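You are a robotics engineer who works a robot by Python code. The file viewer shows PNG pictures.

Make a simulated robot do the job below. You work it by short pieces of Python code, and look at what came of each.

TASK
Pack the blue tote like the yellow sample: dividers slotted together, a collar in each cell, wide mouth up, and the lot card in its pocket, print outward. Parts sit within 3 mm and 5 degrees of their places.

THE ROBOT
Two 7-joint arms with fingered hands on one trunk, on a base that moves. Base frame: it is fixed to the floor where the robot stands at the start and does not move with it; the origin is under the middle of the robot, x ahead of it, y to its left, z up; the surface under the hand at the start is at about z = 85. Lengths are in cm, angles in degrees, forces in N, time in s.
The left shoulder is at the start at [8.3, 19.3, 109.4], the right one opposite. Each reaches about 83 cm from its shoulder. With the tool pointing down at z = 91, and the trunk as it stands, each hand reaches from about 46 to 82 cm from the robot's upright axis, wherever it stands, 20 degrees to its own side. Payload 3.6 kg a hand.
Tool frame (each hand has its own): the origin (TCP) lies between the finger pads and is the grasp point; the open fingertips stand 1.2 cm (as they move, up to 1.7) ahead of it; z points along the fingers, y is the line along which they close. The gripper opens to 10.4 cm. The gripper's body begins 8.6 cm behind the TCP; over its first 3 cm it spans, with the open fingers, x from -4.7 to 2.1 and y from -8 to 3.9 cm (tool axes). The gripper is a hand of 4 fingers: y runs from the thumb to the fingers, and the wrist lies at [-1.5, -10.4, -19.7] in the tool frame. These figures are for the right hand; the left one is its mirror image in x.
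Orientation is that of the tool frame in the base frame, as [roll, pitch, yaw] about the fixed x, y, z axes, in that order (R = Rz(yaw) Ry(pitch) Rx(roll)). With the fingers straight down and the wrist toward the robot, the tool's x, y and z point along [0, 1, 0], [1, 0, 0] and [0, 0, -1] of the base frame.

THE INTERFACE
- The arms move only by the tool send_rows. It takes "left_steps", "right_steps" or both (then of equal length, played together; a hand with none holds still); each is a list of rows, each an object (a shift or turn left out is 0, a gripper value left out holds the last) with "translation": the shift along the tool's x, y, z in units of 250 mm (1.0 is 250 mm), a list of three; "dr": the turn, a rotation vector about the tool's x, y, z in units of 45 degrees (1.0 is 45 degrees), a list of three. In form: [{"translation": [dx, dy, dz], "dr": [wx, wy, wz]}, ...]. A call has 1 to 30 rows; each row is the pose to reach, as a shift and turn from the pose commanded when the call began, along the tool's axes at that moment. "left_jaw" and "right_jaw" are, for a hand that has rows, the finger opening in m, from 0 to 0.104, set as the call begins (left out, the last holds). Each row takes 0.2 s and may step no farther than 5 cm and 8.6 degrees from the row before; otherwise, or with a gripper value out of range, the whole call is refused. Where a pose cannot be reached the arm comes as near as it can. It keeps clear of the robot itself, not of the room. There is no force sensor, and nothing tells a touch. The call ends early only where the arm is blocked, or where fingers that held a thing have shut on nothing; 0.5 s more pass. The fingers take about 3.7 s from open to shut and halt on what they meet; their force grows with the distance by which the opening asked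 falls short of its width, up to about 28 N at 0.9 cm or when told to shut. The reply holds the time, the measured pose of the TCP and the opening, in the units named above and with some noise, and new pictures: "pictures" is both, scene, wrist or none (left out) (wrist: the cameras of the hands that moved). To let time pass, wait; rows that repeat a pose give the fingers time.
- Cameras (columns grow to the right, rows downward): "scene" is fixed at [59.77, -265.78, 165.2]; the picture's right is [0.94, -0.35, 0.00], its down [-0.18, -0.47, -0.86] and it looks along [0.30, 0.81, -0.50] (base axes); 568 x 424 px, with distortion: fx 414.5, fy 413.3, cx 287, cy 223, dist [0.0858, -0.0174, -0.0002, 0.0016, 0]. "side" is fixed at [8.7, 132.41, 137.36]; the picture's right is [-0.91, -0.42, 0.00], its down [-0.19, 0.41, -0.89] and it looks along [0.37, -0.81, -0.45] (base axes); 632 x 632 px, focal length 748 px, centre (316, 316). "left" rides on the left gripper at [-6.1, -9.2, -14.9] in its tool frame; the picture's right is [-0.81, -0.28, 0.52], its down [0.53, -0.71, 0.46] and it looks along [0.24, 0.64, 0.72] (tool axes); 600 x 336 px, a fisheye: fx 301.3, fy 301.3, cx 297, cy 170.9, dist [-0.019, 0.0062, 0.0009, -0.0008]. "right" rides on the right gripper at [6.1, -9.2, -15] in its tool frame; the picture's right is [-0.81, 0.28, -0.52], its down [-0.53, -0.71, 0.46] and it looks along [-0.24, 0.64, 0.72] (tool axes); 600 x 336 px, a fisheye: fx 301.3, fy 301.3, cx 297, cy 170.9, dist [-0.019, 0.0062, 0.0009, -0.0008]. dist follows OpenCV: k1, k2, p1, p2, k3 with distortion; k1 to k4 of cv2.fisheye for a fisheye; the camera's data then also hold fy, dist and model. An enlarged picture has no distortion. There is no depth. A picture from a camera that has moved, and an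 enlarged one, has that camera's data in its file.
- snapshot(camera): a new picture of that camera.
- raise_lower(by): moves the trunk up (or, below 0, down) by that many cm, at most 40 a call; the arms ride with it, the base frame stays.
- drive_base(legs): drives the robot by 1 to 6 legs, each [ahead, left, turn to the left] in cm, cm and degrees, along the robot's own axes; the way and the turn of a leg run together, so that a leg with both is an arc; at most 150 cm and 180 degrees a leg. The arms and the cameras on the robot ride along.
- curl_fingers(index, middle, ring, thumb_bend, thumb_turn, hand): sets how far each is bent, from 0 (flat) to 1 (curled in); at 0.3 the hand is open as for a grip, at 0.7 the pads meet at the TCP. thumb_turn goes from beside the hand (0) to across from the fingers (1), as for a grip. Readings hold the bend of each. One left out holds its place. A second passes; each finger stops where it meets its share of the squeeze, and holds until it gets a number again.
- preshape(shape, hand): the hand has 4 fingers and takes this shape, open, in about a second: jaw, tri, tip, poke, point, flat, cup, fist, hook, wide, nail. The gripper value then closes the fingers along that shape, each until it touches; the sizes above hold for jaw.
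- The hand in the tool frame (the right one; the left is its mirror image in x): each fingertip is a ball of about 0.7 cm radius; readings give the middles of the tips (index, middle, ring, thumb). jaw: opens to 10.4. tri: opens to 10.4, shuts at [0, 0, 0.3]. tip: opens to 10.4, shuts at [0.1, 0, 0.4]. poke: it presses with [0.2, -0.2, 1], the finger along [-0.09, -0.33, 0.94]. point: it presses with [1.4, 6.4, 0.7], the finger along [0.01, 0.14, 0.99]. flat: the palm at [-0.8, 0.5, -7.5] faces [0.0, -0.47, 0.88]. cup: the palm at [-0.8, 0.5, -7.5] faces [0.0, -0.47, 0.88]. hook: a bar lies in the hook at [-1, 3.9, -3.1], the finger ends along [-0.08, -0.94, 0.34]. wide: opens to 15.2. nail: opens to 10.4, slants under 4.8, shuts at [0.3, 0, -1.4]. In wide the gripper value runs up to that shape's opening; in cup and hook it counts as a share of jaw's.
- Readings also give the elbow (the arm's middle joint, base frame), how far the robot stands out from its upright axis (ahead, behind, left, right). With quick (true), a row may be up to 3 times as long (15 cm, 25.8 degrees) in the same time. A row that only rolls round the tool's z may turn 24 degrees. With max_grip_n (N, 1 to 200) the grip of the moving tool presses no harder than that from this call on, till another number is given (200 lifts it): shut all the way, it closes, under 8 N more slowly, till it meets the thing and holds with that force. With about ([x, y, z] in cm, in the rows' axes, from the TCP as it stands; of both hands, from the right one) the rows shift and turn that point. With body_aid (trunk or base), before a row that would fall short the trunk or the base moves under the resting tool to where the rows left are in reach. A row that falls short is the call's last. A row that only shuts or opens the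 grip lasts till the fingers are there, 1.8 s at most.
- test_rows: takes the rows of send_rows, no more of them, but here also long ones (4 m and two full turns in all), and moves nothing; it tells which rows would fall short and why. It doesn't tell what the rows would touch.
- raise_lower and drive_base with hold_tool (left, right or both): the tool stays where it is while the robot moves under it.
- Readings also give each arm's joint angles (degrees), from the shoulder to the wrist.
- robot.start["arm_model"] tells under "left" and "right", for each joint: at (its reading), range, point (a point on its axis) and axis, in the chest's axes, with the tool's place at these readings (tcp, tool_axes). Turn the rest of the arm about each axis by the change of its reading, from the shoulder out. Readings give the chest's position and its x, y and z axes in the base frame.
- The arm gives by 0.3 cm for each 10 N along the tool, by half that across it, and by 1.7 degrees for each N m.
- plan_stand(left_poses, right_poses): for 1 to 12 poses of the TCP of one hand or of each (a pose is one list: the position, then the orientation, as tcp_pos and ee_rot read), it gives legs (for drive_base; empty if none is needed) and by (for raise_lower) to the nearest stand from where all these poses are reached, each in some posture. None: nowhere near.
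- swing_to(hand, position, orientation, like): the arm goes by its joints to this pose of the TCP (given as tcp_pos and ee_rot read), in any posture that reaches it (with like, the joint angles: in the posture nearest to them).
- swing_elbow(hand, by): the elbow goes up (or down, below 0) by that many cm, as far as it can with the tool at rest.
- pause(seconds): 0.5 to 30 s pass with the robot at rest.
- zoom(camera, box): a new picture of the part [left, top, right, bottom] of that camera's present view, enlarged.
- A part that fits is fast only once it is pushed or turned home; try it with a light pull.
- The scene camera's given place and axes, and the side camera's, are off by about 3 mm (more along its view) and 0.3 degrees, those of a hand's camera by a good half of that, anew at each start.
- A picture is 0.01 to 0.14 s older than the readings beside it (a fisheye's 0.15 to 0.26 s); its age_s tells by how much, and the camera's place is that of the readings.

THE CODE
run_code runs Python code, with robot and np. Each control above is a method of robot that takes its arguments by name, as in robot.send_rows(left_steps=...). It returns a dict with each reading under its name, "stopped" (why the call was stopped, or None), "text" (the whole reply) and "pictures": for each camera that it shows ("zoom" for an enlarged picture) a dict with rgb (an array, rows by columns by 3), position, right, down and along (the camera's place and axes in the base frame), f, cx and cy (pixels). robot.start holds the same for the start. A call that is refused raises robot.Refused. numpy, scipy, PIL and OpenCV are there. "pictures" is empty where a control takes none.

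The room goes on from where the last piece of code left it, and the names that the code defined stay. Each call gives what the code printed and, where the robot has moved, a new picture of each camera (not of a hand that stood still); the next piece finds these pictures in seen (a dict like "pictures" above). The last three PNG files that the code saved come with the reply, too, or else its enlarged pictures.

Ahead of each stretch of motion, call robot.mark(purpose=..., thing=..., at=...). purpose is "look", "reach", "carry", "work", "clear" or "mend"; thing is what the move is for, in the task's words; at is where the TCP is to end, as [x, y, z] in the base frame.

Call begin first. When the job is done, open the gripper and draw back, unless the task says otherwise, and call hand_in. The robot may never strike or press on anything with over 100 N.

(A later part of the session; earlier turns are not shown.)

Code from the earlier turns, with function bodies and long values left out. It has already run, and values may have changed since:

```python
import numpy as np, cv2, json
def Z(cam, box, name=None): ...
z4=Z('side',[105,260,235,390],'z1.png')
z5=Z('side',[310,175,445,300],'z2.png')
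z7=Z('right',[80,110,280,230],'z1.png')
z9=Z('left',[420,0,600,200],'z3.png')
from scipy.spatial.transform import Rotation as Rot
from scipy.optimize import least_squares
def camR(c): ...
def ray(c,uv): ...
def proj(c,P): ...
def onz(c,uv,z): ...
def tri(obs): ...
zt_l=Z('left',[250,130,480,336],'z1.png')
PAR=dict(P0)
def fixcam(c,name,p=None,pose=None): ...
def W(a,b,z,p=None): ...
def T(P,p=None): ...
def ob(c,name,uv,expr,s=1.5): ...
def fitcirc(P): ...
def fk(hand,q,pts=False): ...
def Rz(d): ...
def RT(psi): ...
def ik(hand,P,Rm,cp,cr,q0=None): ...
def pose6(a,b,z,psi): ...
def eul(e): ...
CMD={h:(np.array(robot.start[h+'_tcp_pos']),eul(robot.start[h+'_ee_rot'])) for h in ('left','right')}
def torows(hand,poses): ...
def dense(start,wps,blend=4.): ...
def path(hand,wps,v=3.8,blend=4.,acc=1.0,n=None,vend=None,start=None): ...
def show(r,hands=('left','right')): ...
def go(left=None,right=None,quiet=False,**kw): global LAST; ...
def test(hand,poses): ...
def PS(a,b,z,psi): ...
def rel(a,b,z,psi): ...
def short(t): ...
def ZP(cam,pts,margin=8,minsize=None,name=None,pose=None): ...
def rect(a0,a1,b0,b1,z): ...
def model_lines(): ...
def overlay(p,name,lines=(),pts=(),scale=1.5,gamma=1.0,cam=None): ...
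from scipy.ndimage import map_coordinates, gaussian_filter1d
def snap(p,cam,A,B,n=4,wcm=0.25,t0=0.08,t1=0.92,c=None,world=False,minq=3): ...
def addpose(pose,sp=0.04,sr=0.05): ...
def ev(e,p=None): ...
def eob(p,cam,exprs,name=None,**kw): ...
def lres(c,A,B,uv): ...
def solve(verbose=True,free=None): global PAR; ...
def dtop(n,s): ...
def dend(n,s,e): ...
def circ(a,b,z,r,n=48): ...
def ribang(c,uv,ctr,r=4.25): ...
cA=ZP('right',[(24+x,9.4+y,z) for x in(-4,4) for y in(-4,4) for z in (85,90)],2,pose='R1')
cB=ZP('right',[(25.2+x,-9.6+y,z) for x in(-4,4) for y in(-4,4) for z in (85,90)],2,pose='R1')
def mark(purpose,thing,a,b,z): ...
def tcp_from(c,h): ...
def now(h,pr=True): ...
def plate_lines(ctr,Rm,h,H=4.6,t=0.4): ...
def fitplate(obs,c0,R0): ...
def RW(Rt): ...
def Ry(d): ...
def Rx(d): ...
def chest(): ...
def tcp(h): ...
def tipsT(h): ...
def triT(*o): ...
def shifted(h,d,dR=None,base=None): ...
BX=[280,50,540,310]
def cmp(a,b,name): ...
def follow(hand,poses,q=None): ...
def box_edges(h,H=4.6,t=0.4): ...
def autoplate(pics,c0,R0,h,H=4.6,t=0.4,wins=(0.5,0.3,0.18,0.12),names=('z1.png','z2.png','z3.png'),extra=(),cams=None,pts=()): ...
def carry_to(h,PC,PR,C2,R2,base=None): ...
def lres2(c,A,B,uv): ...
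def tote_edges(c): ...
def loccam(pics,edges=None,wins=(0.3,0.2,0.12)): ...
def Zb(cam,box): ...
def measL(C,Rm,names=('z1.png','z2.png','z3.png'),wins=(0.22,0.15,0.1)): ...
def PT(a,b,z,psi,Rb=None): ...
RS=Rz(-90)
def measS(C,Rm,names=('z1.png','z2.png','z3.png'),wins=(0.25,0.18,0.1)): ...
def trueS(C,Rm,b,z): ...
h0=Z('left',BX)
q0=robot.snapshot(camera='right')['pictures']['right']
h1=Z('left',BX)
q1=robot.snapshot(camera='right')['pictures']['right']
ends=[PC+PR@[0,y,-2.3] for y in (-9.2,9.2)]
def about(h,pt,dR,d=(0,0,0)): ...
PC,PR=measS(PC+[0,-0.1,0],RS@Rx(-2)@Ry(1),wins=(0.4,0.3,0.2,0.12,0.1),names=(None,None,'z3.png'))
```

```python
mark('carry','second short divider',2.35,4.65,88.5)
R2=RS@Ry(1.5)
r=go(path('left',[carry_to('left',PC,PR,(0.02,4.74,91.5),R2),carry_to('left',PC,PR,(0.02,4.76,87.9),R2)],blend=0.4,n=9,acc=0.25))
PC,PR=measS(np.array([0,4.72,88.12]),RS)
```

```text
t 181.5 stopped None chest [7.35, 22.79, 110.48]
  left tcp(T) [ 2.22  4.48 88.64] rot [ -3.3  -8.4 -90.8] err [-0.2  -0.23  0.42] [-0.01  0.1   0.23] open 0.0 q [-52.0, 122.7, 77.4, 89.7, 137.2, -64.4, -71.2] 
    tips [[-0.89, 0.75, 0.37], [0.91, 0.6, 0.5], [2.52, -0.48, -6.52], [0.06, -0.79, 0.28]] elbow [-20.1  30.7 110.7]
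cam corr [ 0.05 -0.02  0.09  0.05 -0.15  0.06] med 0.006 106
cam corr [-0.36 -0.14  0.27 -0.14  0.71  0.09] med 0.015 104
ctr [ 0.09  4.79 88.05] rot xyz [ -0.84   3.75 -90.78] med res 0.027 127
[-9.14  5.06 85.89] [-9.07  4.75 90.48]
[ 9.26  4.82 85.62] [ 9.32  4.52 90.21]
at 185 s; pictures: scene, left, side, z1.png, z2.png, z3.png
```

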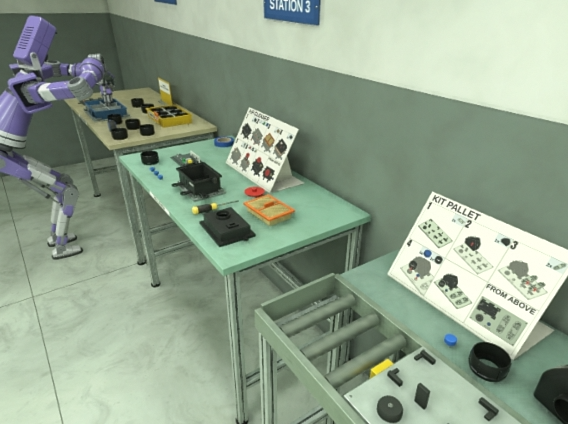

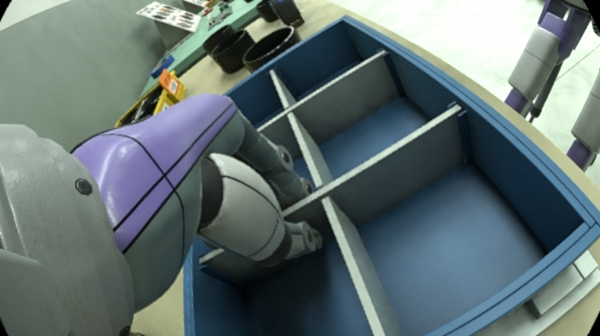

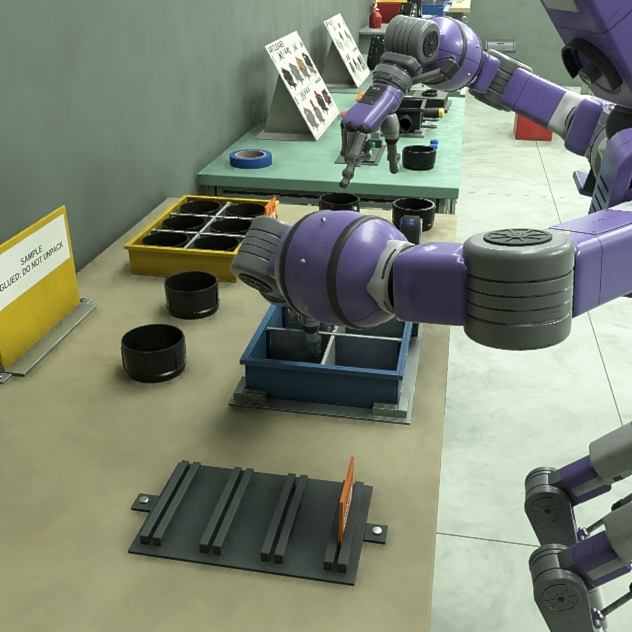

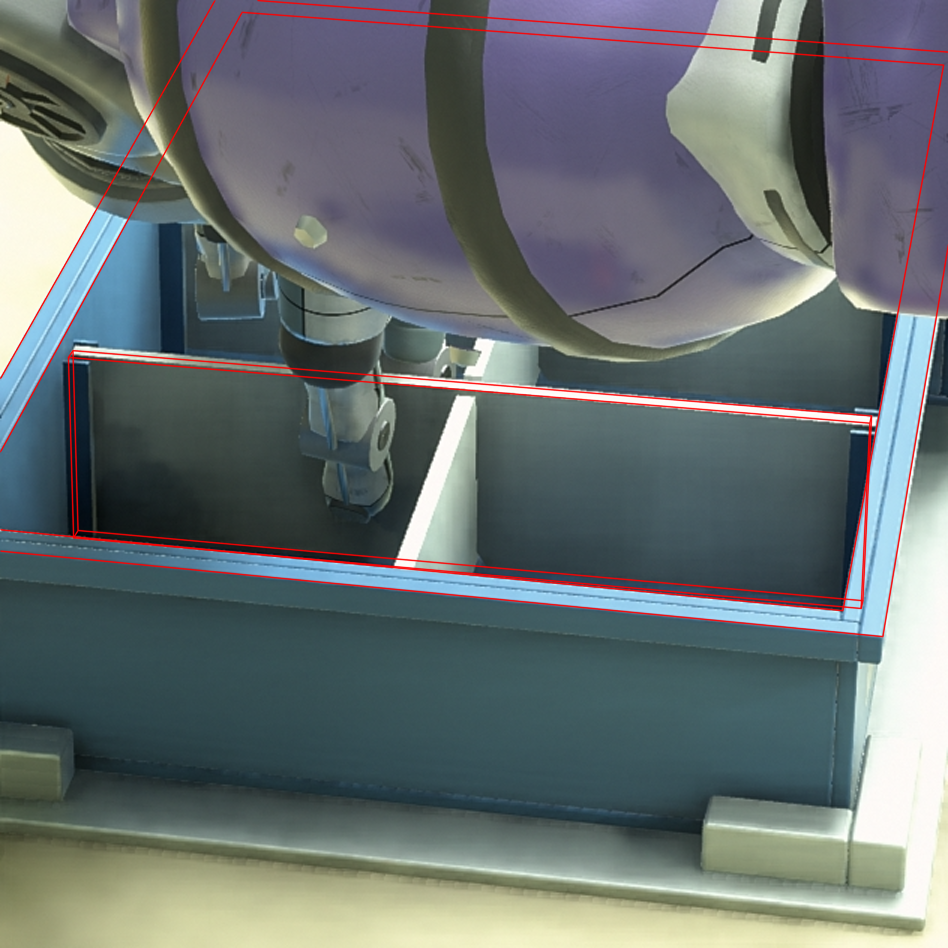

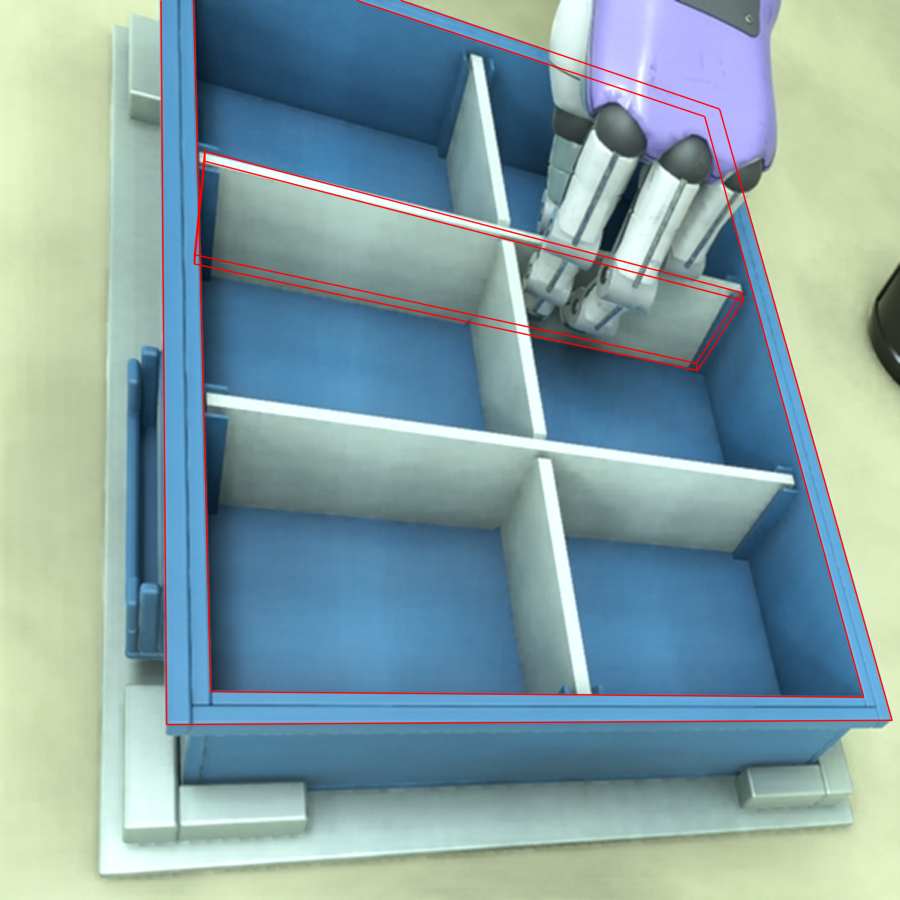

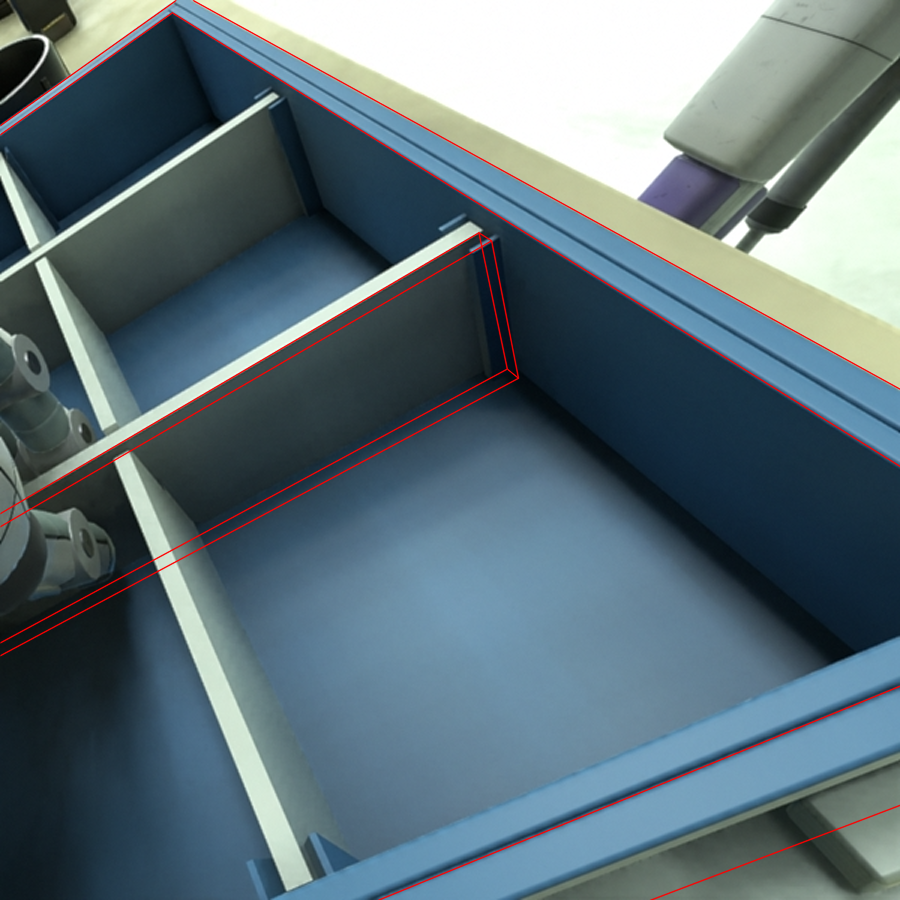

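```python
ra=Zb('right',[105,5,300,200]); pr_=loccam([ra]); e1=ZP('side',[(9,4.7,90.5),(-9,4.7,86)],12)
_=autoplate([e1,ra],(0,4.72,88.12),RS,9.2,wins=(0.15,0.1),names=())
TH=np.linspace(0,2*np.pi,72,endpoint=False)
PROF=dict(r1=4.17,z1=4.85,r2=4.35,z2=1.1,r3=4.0,r4=2.9,z4=1.0,r5=3.95)
def circles(pf): return [(pf['r1'],pf['z1']),(pf['r2'],pf['z2']),(pf['r3'],0.),(pf['r4'],0.),(pf['r4'],pf['z4']),(pf['r5'],pf['z1'])]
def WW(P): return np.atleast_2d(P)@Rz(PAR['th']).T+[PAR['tx'],PAR['ty'],0]
def cpts(x,r,z,th):
    Rm=Rot.from_rotvec([x[3],x[4],0]).as_matrix()
    return WW(np.c_[r*np.cos(th),r*np.sin(th),np.full(len(th),z)]@Rm.T+x[:3])
def collar_meas(p,c,x,pf,w):
    im=p['rgb'].astype(float).mean(2)**0.7; H,Wd=im.shape; C=circles(pf); U=[proj(c,cpts(x,r,z,TH)) for r,z in C]
    hull=cv2.convexHull(np.vstack(U[:3]).astype(np.float32)); out=[]
    for i,(r,z) in enumerate(C):
        u=U[i]; P=cpts(x,r,z,TH); tg=np.roll(u,-1,0)-np.roll(u,1,0); tg/=np.linalg.norm(tg,axis=1)[:,None]; nn=np.c_[-tg[:,1],tg[:,0]]
        nn*=np.sign(((u-u.mean(0))*nn).sum(1))[:,None]
        if i>=3: nn=-nn
        sel=[]
        for j in range(len(TH)):
            pt=(float(u[j,0]),float(u[j,1]))
            if i<3:
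                if cv2.pointPolygonTest(hull,pt,True)>0.3: continue
            elif any(cv2.pointPolygonTest(U[k].astype(np.float32),pt,True)<2 for k in (3,4,5) if k!=i): continue
            sc=c['f']/((P[j]-c['position'])@c['along']); ww=max(2.5,w*sc)
            if not(ww+4<u[j,0]<Wd-ww-4 and ww+4<u[j,1]<H-ww-4): continue
            s=np.arange(-ww-3,ww+3,0.33); l=np.arange(-2,3)
            pr=map_coordinates(im,[u[j,1]+s[:,None]*nn[j,1]+l*tg[j,1]-.5,u[j,0]+s[:,None]*nn[j,0]+l*tg[j,0]-.5],order=1).mean(1)
            g=gaussian_filter1d(pr,2.5,order=1)*3; g[np.abs(s)>ww]=0; k=g.argmax()
            if g[k]<1.0 or abs(s[k])>ww-0.5: continue
            sel.append((j,u[j]+s[k]*nn[j],nn[j]/sc))
        if sel: out.append((i,TH[[a[0] for a in sel]],np.array([a[1] for a in sel]),np.array([a[2] for a in sel])))
    return out
def collar_res(c,M,x,pf):
    C=circles(pf); return [((proj(c,cpts(x,*C[i],th))-uv)*n).sum(1) for i,th,uv,n in M]
def collar_lines(x,pf=None,which=(0,1,3)):
    L=[]
    for i in which:
        P=[T(q) for q in cpts(x,*circles(pf or PROF)[i],TH)]; L+=list(zip(P,P[1:]+P[:1]))
    return L
def autocollar(pics,x0,free=(0,1),wins=(0.5,0.25,0.12),fitprof=False,names=(),pts=(),extra=()):
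    global PROF
    x=np.array(x0,float); cams=[fixcam(p,p['cam']) for p in pics]; free=list(free); ks=list(PROF) if fitprof else []; pf=dict(PROF)
    for w in wins:
        M=[collar_meas(p,c,x,pf,w) for p,c in zip(pics,cams)]
        def un(v):
            y=x.copy(); y[free]=v[:len(free)]; q=dict(pf); q.update(zip(ks,v[len(free):])); return y,q
        v0=np.r_[x[free],[pf[k] for k in ks]]
        def f(v):
            y,q=un(v); return np.concatenate(sum([collar_res(c,m,y,q) for c,m in zip(cams,M)],[])+[0.03*(v-v0)])
        s=least_squares(f,v0,loss='cauchy',f_scale=w/4); x,pf=un(s.x)
    if fitprof: PROF=pf; print({k:round(v,2) for k,v in pf.items()})
    print('base',x[:3].round(2),'tilt',np.degrees(x[3:]).round(1),'med',np.median(np.abs(s.fun)).round(3),len(s.fun))
    for p,n in zip(pics,names):
        if n: overlay(p,n,collar_lines(x)+list(extra),pts,gamma=0.7)
    return x
for p in (z4,z5): p['cam']='side'
z7['cam']='right'; zt_l['cam']='left'
rC=Zb('right',[165,225,270,325]); rC['pose']=pr_; rA=Zb('right',[280,45,340,105]); rA['pose']=pr_
XC={}
XC['C']=autocollar([rC,z7,z5,zt_l],[-0.85,-24.8,85,0,0],wins=(0.6,0.4,0.25,0.12),fitprof=True,names=('z1.png',))
XC['A']=autocollar([z4,cA,rA],[24,9.5,85,0,0],fitprof=True,names=('z2.png','z3.png'))
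XC['C']=autocollar([rC,z7,z5,zt_l],XC['C'])
XC['B']=autocollar([z4,cB],[25.2,-9.5,85,0,0])
XC['D']=autocollar([z5,z7],[5.7,-40.7,85,0,0])
z9['cam']='left'; z9['pose']='L0'
XC['E']=autocollar([z5],[9.15,-56.4,85,0,0]); XC['F']=autocollar([z5],[-6.45,-55.8,85,0,0])
```

```text
cam corr [ 0.03 -0.01  0.1   0.06 -0.13  0.05] med 0.007 122
ctr [ 0.02  4.72 88.13] rot xyz [ -0.01  -0.21 -90.01] med res 0.006 103
{'r1': np.float64(4.18), 'z1': np.float64(4.73), 'r2': np.float64(4.28), 'z2': np.float64(1.13), 'r3': np.float64(3.94), 'r4': np.float64(2.91), 'z4': np.float64(1.09), 'r5': np.float64(3.91)}
base [ -0.88 -24.84  85.  ] tilt [0. 0.] med 0.016 412
{'r1': np.float64(4.14), 'z1': np.float64(4.82), 'r2': np.float64(4.26), 'z2': np.float64(1.16), 'r3': np.float64(3.96), 'r4': np.float64(3.11), 'z4': np.float64(1.09), 'r5': np.float64(3.81)}
base [23.98  9.33 85.  ] tilt [0. 0.] med 0.018 241
base [ -0.9  -24.82  85.  ] tilt [0. 0.] med 0.021 327
base [25.27 -9.85 85.  ] tilt [0. 0.] med 0.058 147
base [  5.63 -40.72  85.  ] tilt [0. 0.] med 0.03 176
base [  9.   -56.16  85.  ] tilt [0. 0.] med 0.019 42
base [ -6.52 -55.37  85.  ] tilt [0. 0.] med 0.014 46
at 190 s; pictures: z1.png, z2.png, z3.png
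```

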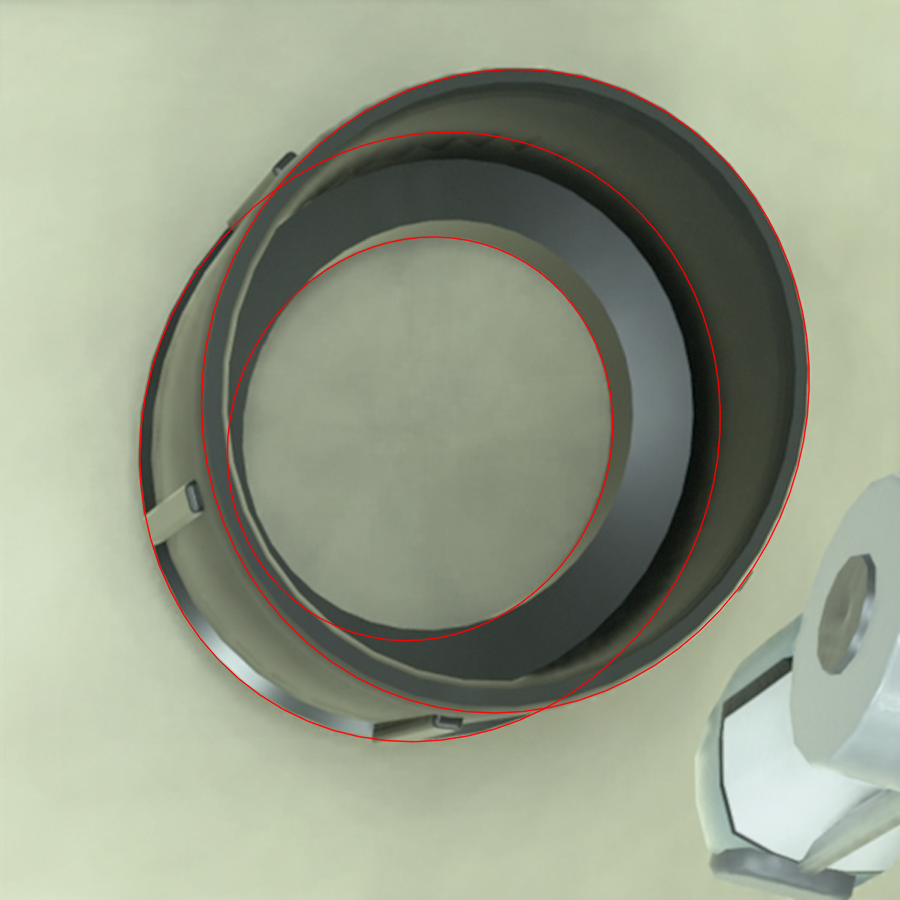

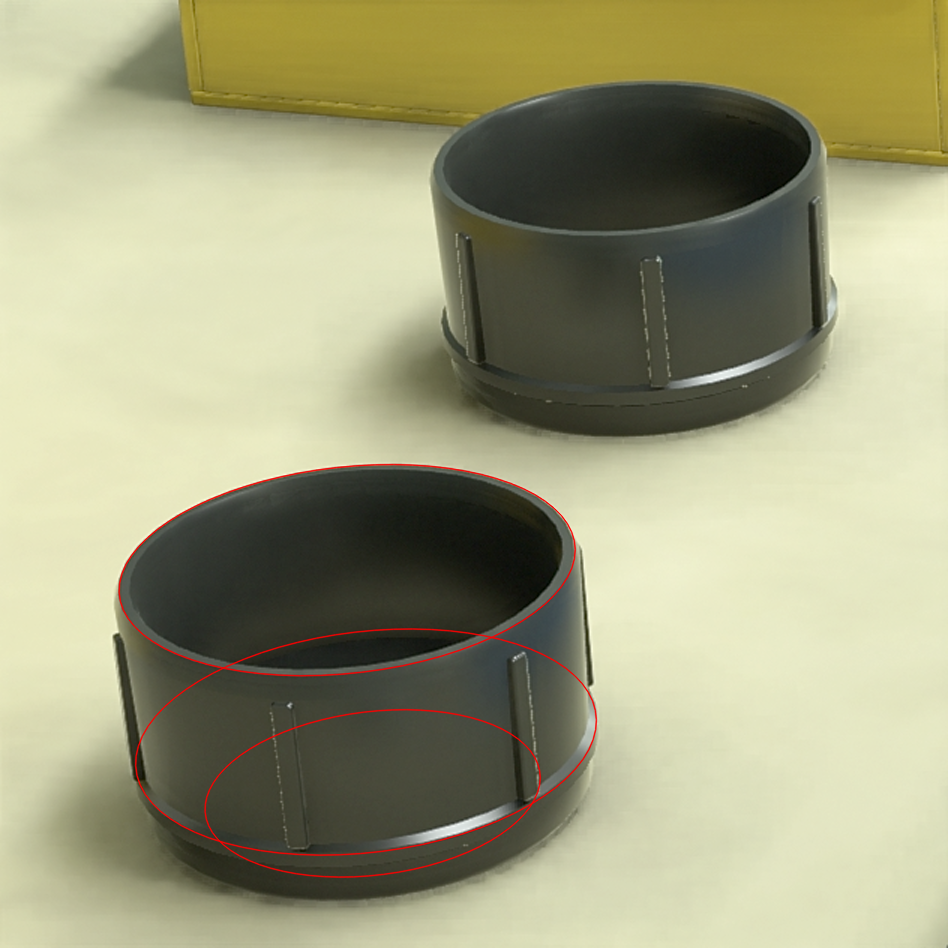

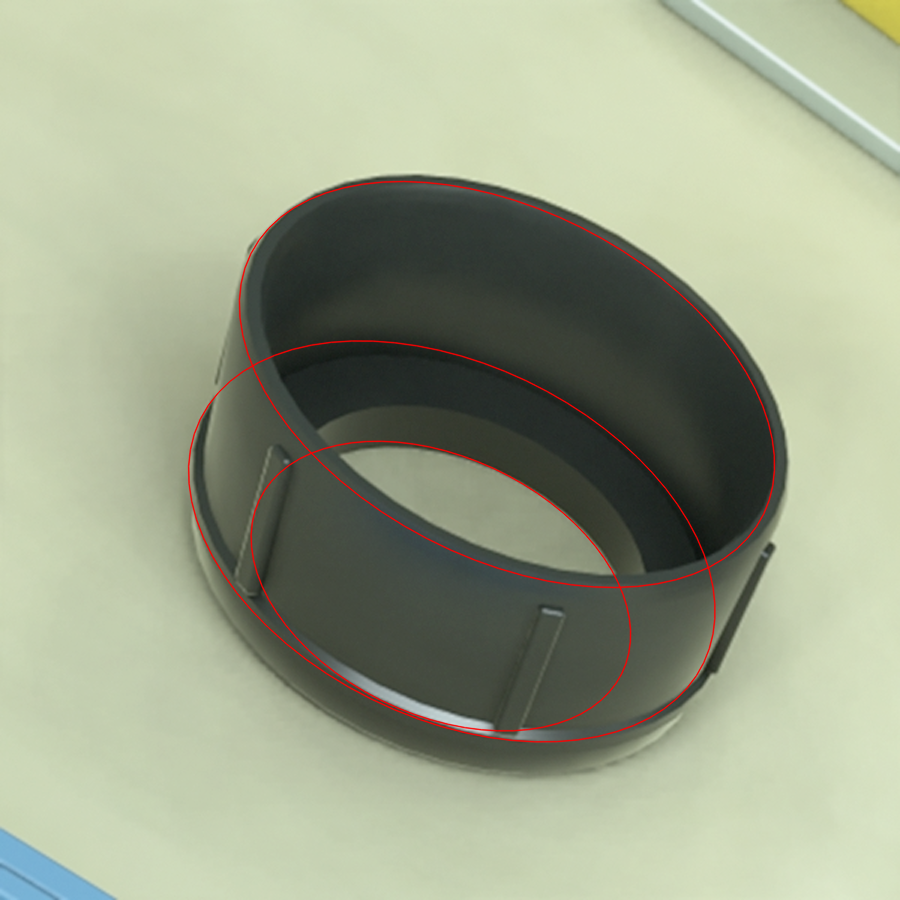

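```python
PROF=dict(r1=4.17,z1=4.76,r2=4.28,z2=1.13,r3=3.95,r4=2.91,z4=1.09,r5=3.9)
XC['A']=autocollar([z4,rA],[24,9.4,85,0,0])
mark('clear','second short divider',2.4,4.7,95)
r=go([CMD['left']],left_jaw=0.018,quiet=True)
A_=XC['A']
pl=path('left',[shifted('left',[0.1,0,8]),PS(A_[0],A_[1],96.5,-8),PS(A_[0],A_[1],92.6,-8)],blend=[(3.5,6),(6,3)],v=3.9,acc=0.8)
t_=short(test('left',pl+[PS(A_[0],A_[1],89.2,-8),PS(A_[0],A_[1],97,-8),PS(-4.75,9.5,97,-45),PS(-4.75,9.5,90,-45)])); print(len(pl),t_)
if t_.startswith('every'):
    mark('reach','collar',A_[0],A_[1],89.3)
    r=go(pl,left_jaw=0.10,quiet=True)
    r=robot.preshape(shape='tip',hand='left'); LAST=r; show(r,['left']); print(r['left_bend'])
    tips=tipsT('left'); print(np.array(tips))
    e1=ZP('side',[tips[0],tips[3],A_[:3]],25); e2=ZP('right',[tips[0],tips[3],A_[:3]],15,pose=pr_); e3=ZP('left',[tips[0],tips[3],A_[:3]],30)
    for p,n in zip((e1,e2,e3),('z1.png','z2.png','z3.png')): overlay(p,n,collar_lines(A_),tips,gamma=0.7)
```

```text
base [24.    9.36 85.  ] tilt [0. 0.] med 0.025 152
20 every row is in reach
t 198.1 stopped None chest [7.38, 22.8, 110.49]
  left tcp(T) [23.99  9.3  92.81] rot [ 0.3 -0.1 -8.1] err [-0.   -0.06  0.21] [ 0.28 -0.14 -0.09] open 9.7 q [-38.8, 145.9, 59.6, 63.6, 98.8, -44.4, 22.6] 
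    tips [[-0.12, 5.8, 0.22], [0.91, -0.3, -4.2], [2.55, -0.74, -5.47], [-0.04, -5.89, 0.25]] elbow [-13.6  21.1 116.2]
[0.31, 0.9, 0.95, 0.3, 0.97]
[[29.719  8.362 92.599]
 [23.813 10.218 97.014]
 [23.605 11.897 98.292]
 [18.156 10.086 92.55 ]]
at 202 s; pictures: scene, left, side, z1.png, z2.png, z3.png
```

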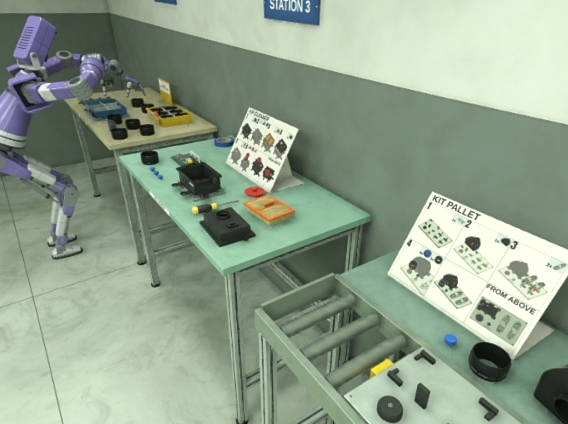

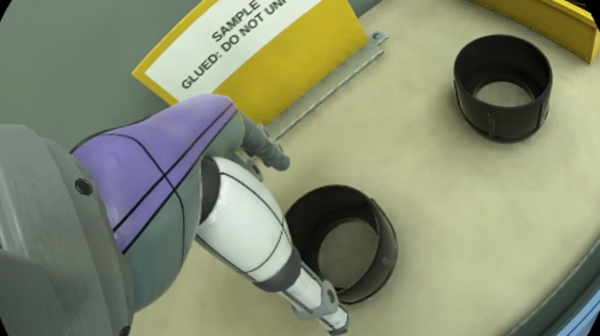

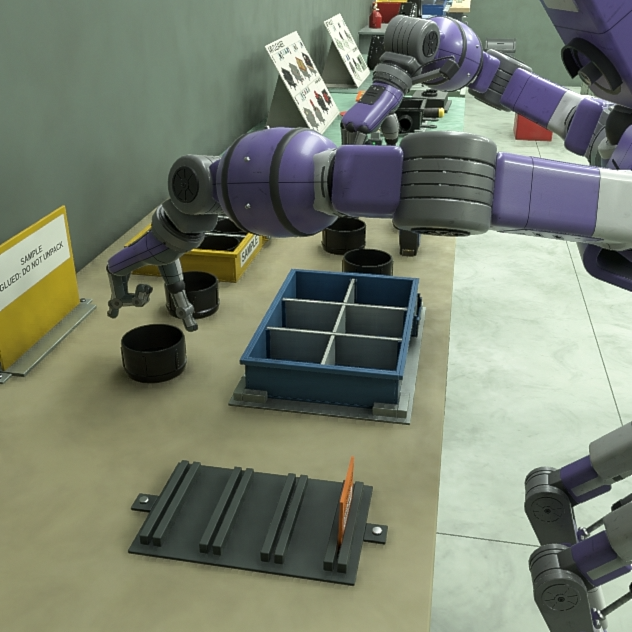

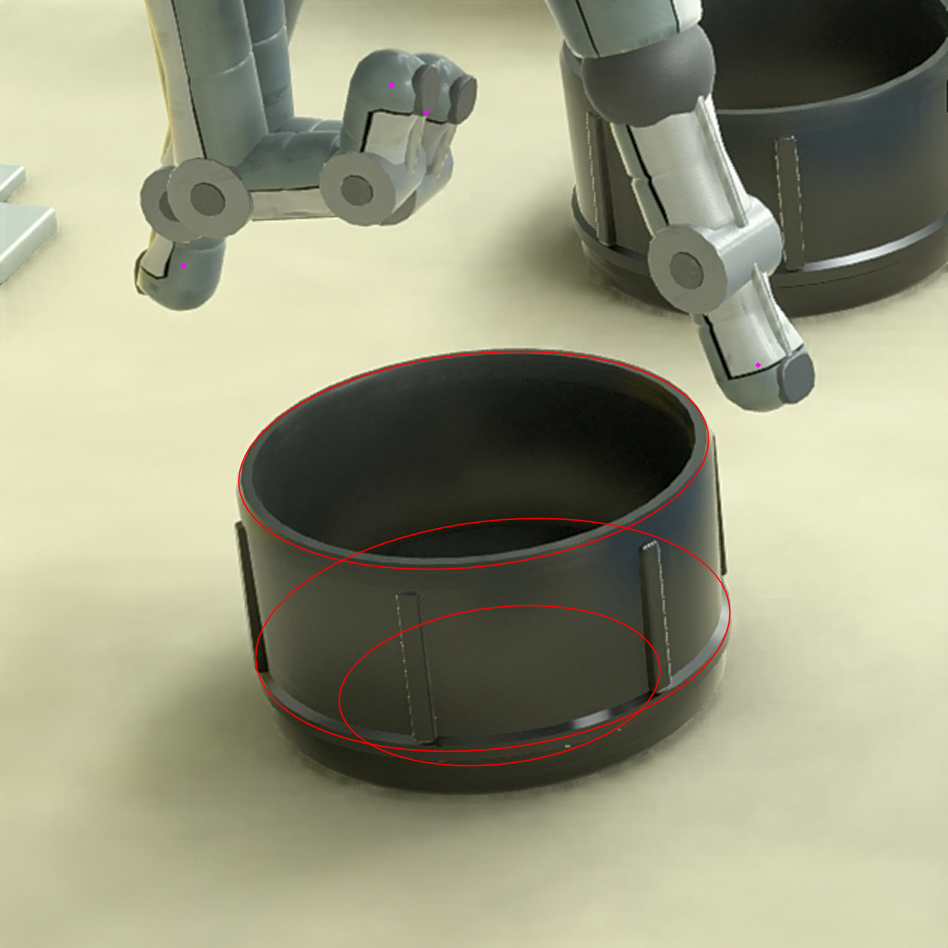

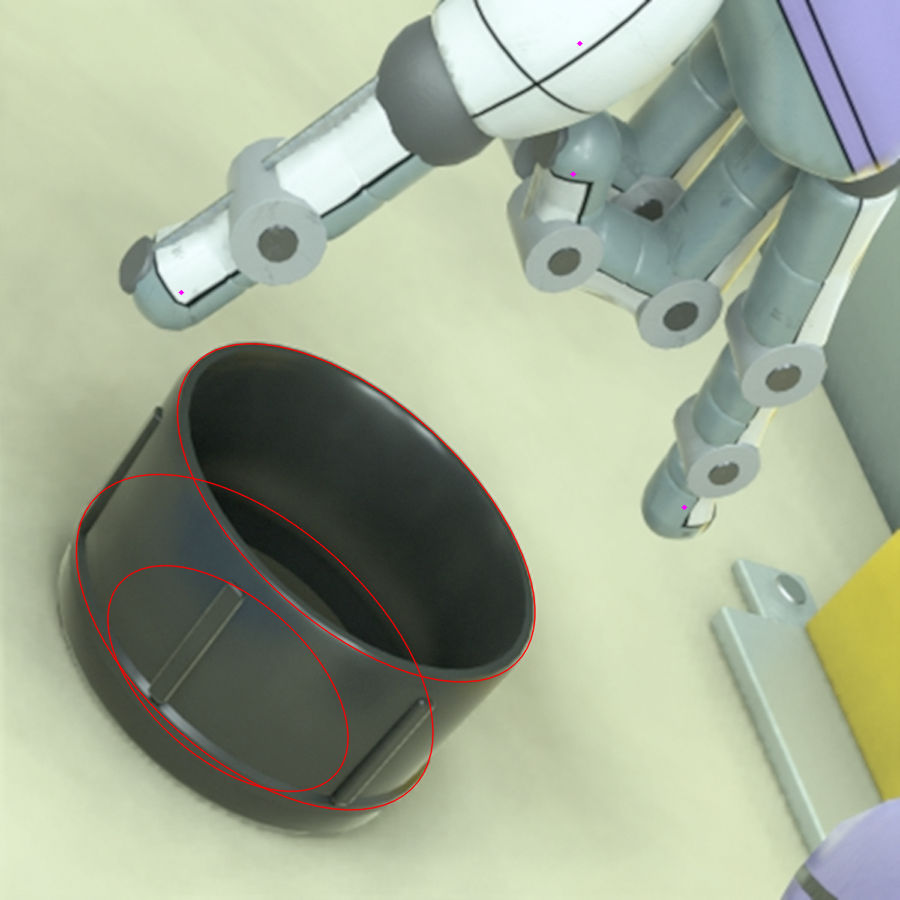

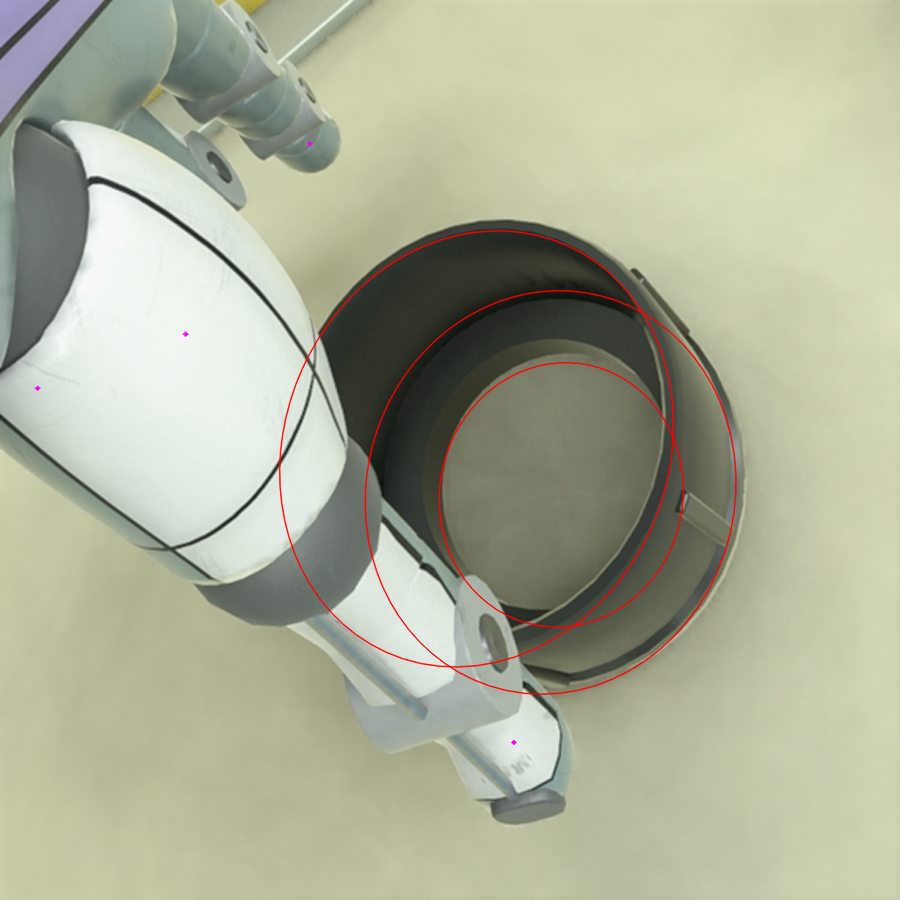

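```python
r=go(path('left',[shifted('left',[0.08,0.1,-3.6])],acc=0.6),left_jaw=0.092,quiet=True)
r=go([CMD['left']]*2,left_jaw=0.0,max_grip_n=6); print(r['left_bend'])
BC=[240,130,420,330]; h0=Z('left',BC)
mark('carry','collar',-4.75,9.5,90.1)
r=go(path('left',[shifted('left',[0,0,1.2])],n=2,acc=0.5))
h1=Z('left',BC); cmp(h0,h1,'z3.png')
tips=tipsT('left')
e1=ZP('side',[tips[0],tips[3],A_[:3]],25); e2=ZP('right',[tips[0],tips[3],A_[:3]],15,pose=pr_)
X=autocollar([e1,e2],A_+[0,0,1.1,0,0],free=range(5),names=('z1.png','z2.png'),pts=tips)
```

```text
t 206.9 stopped None chest [7.38, 22.8, 110.49]
  left tcp(T) [24.03  9.38 89.29] rot [ 0.3 -0.1 -8.1] err [-0.04 -0.08  0.29] [ 0.28 -0.14 -0.09] open 7.97 q [-42.1, 146.2, 58.5, 63.2, 97.4, -40.7, 23.7] 
    tips [[0.06, 4.63, 0.41], [0.93, -0.37, -5.35], [2.45, -0.69, -6.11], [-0.01, -4.88, 0.3]] elbow [-12.7  21.1 114.9]
[0.4, 0.97, 0.99, 0.39, 0.99]
t 208.5 stopped None chest [7.37, 22.8, 110.49]
  left tcp(T) [24.06  9.35 90.45] rot [ 0.3 -0.1 -8.1] err [-0.02 -0.1   0.25] [ 0.28 -0.14 -0.09] open 7.96 q [-41.0, 146.2, 58.8, 63.2, 98.1, -41.9, 23.1] 
    tips [[0.06, 4.63, 0.41], [0.94, -0.3, -5.78], [2.52, -0.43, -6.58], [-0.01, -4.88, 0.3]] elbow [-13.3  20.8 115.8]
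base [24.07  9.38 86.16] tilt [ 0.3 -0.2] med 0.009 147
at 212 s; pictures: scene, left, side, z3.png, z1.png, z2.png
```

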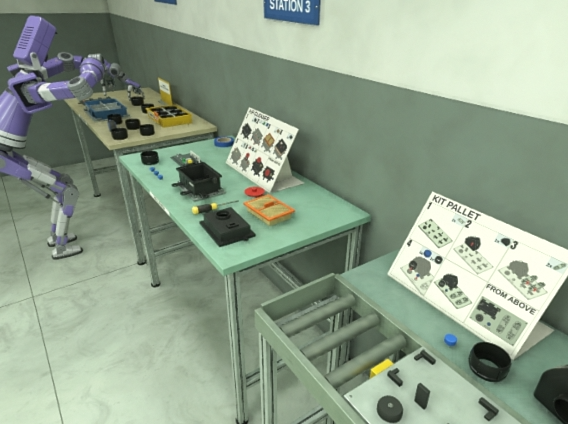

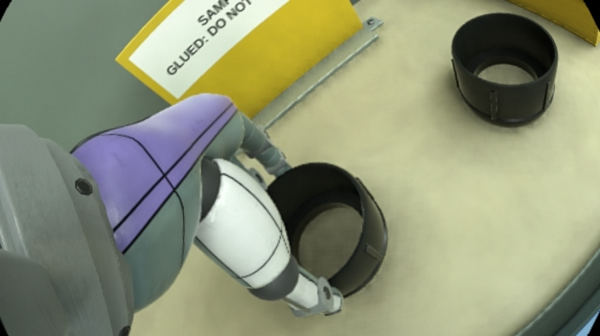

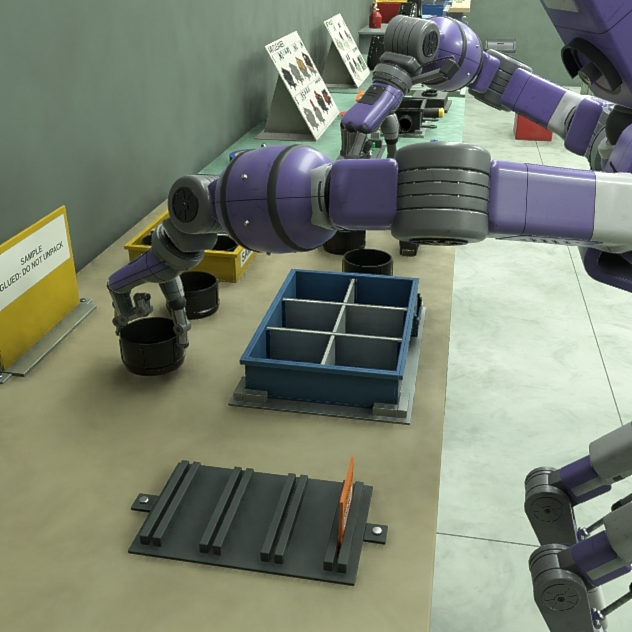

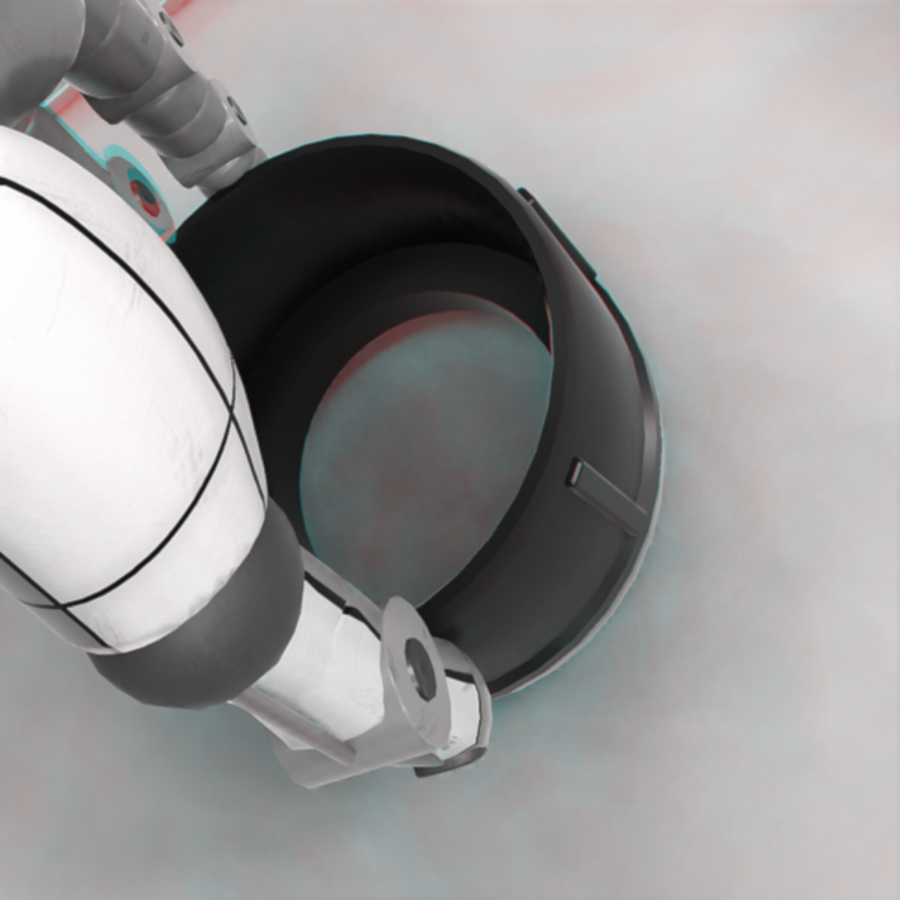

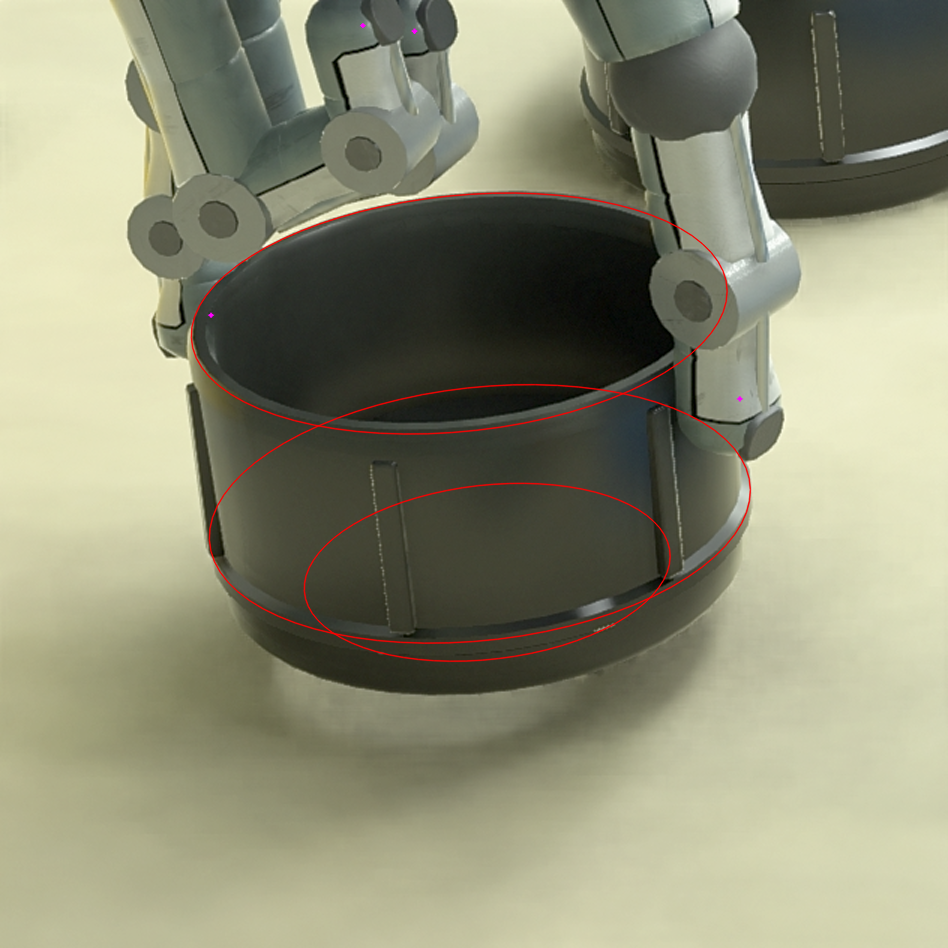

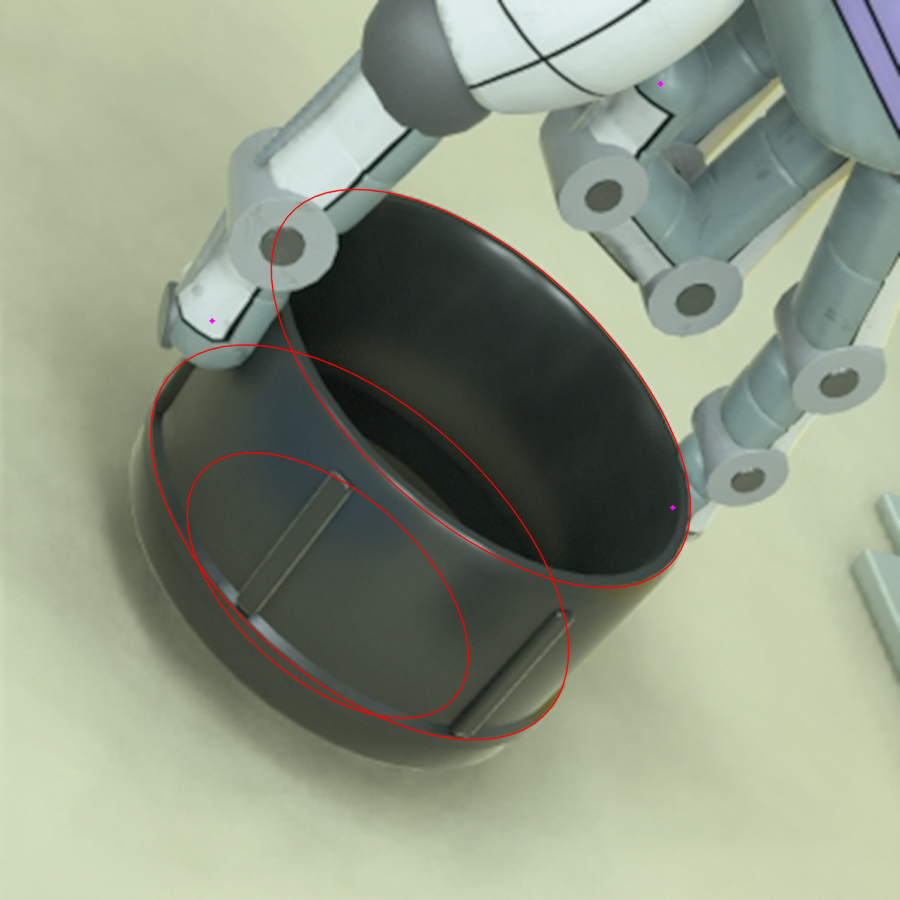

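```python
def psi_of(h):
    y=Rz(-PAR['th'])@CMD[h][1][:,1]; return np.degrees(np.arctan2(y[1],y[0]))
def collar_carry(h,X,cell,psi,zc=93.0,zh=91.5):
    C=np.array(X[:3]); I=np.eye(3); dR=Rz(psi-psi_of(h))
    p=path(h,[carry_to(h,C,I,(C[0],C[1],zc),I),carry_to(h,C,I,(*cell,zc),dR),carry_to(h,C,I,(*cell,zh),dR)],blend=[(2.2,4),(5,1.2)],v=3.4,acc=0.55)
    t_=short(test(h,p[:29]+[carry_to(h,C,I,(*cell,85.7),dR)])); print(len(p),t_)
    return p,t_.startswith('every')
def cell_lines(cell): return rect(cell[0]-4.55,cell[0]+4.55,cell[1]-4.55,cell[1]+4.55,90.43)
def div_edges():
    E=[]
    for s in (-.2,.2):
        E.append((np.array([s,-13.5,90.43]),np.array([s,13.5,90.43])))
        for b in (-4.72,4.72): E.append((np.array([-9,b+s,90.43]),np.array([9,b+s,90.43])))
    return E
def measC(x0,cams=('side','right','left'),names=('z1.png','z2.png','z3.png'),free=range(5),wins=(0.45,0.25,0.12)):
    x0=np.array(x0,float); pts=[x0[:3]+[4.4*np.cos(t),4.4*np.sin(t),z] for t in TH[::6] for z in (0,4.8)]; pics=[]
    for cam in cams:
        p=ZP(cam,pts,10); pics.append(p)
        if cam in('left','right'):
            bx=[[280,0,600,320],[170,200,306,336]] if cam=='left' else [[0,0,320,320],[300,200,436,336]]
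            loccam([p]+[Zb(cam,b) for b in bx],edges=tote_edges(p)+div_edges(),wins=(0.2,0.15,0.1))
    return autocollar(pics,x0,free=free,names=names,extra=div_edges(),wins=wins)
cell=(-4.75,9.5)
pl,ok=collar_carry('left',X,cell,-45)
if ok:
    r=go(pl); X=measC([*cell,91.45,0,0])
```

```text
19 every row is in reach
t 218.6 stopped None chest [7.39, 22.82, 110.46]
  left tcp(T) [-4.72  9.56 95.71] rot [ -0.3  -0.2 -45.2] err [-0.02  0.    0.17] [-0.35  0.07 -0.19] open 8.17 q [-15.5, 98.7, 58.2, 127.6, 100.3, -56.7, 0.4] 
    tips [[0.06, 4.63, 0.41], [0.94, -0.3, -5.78], [2.52, -0.43, -6.58], [-0.01, -4.88, 0.3]] elbow [-33.3  36.6 112.9]
cam corr [-0.05  0.03  0.05  0.07  0.01  0.1 ] med 0.033 251
cam corr [-0.06  0.23  0.06  0.26  0.19 -0.08] med 0.058 253
base [-4.86  9.51 91.45] tilt [ 0.4 -0.7] med 0.013 203
at 225 s; pictures: scene, left, side, z1.png, z2.png, z3.png
```

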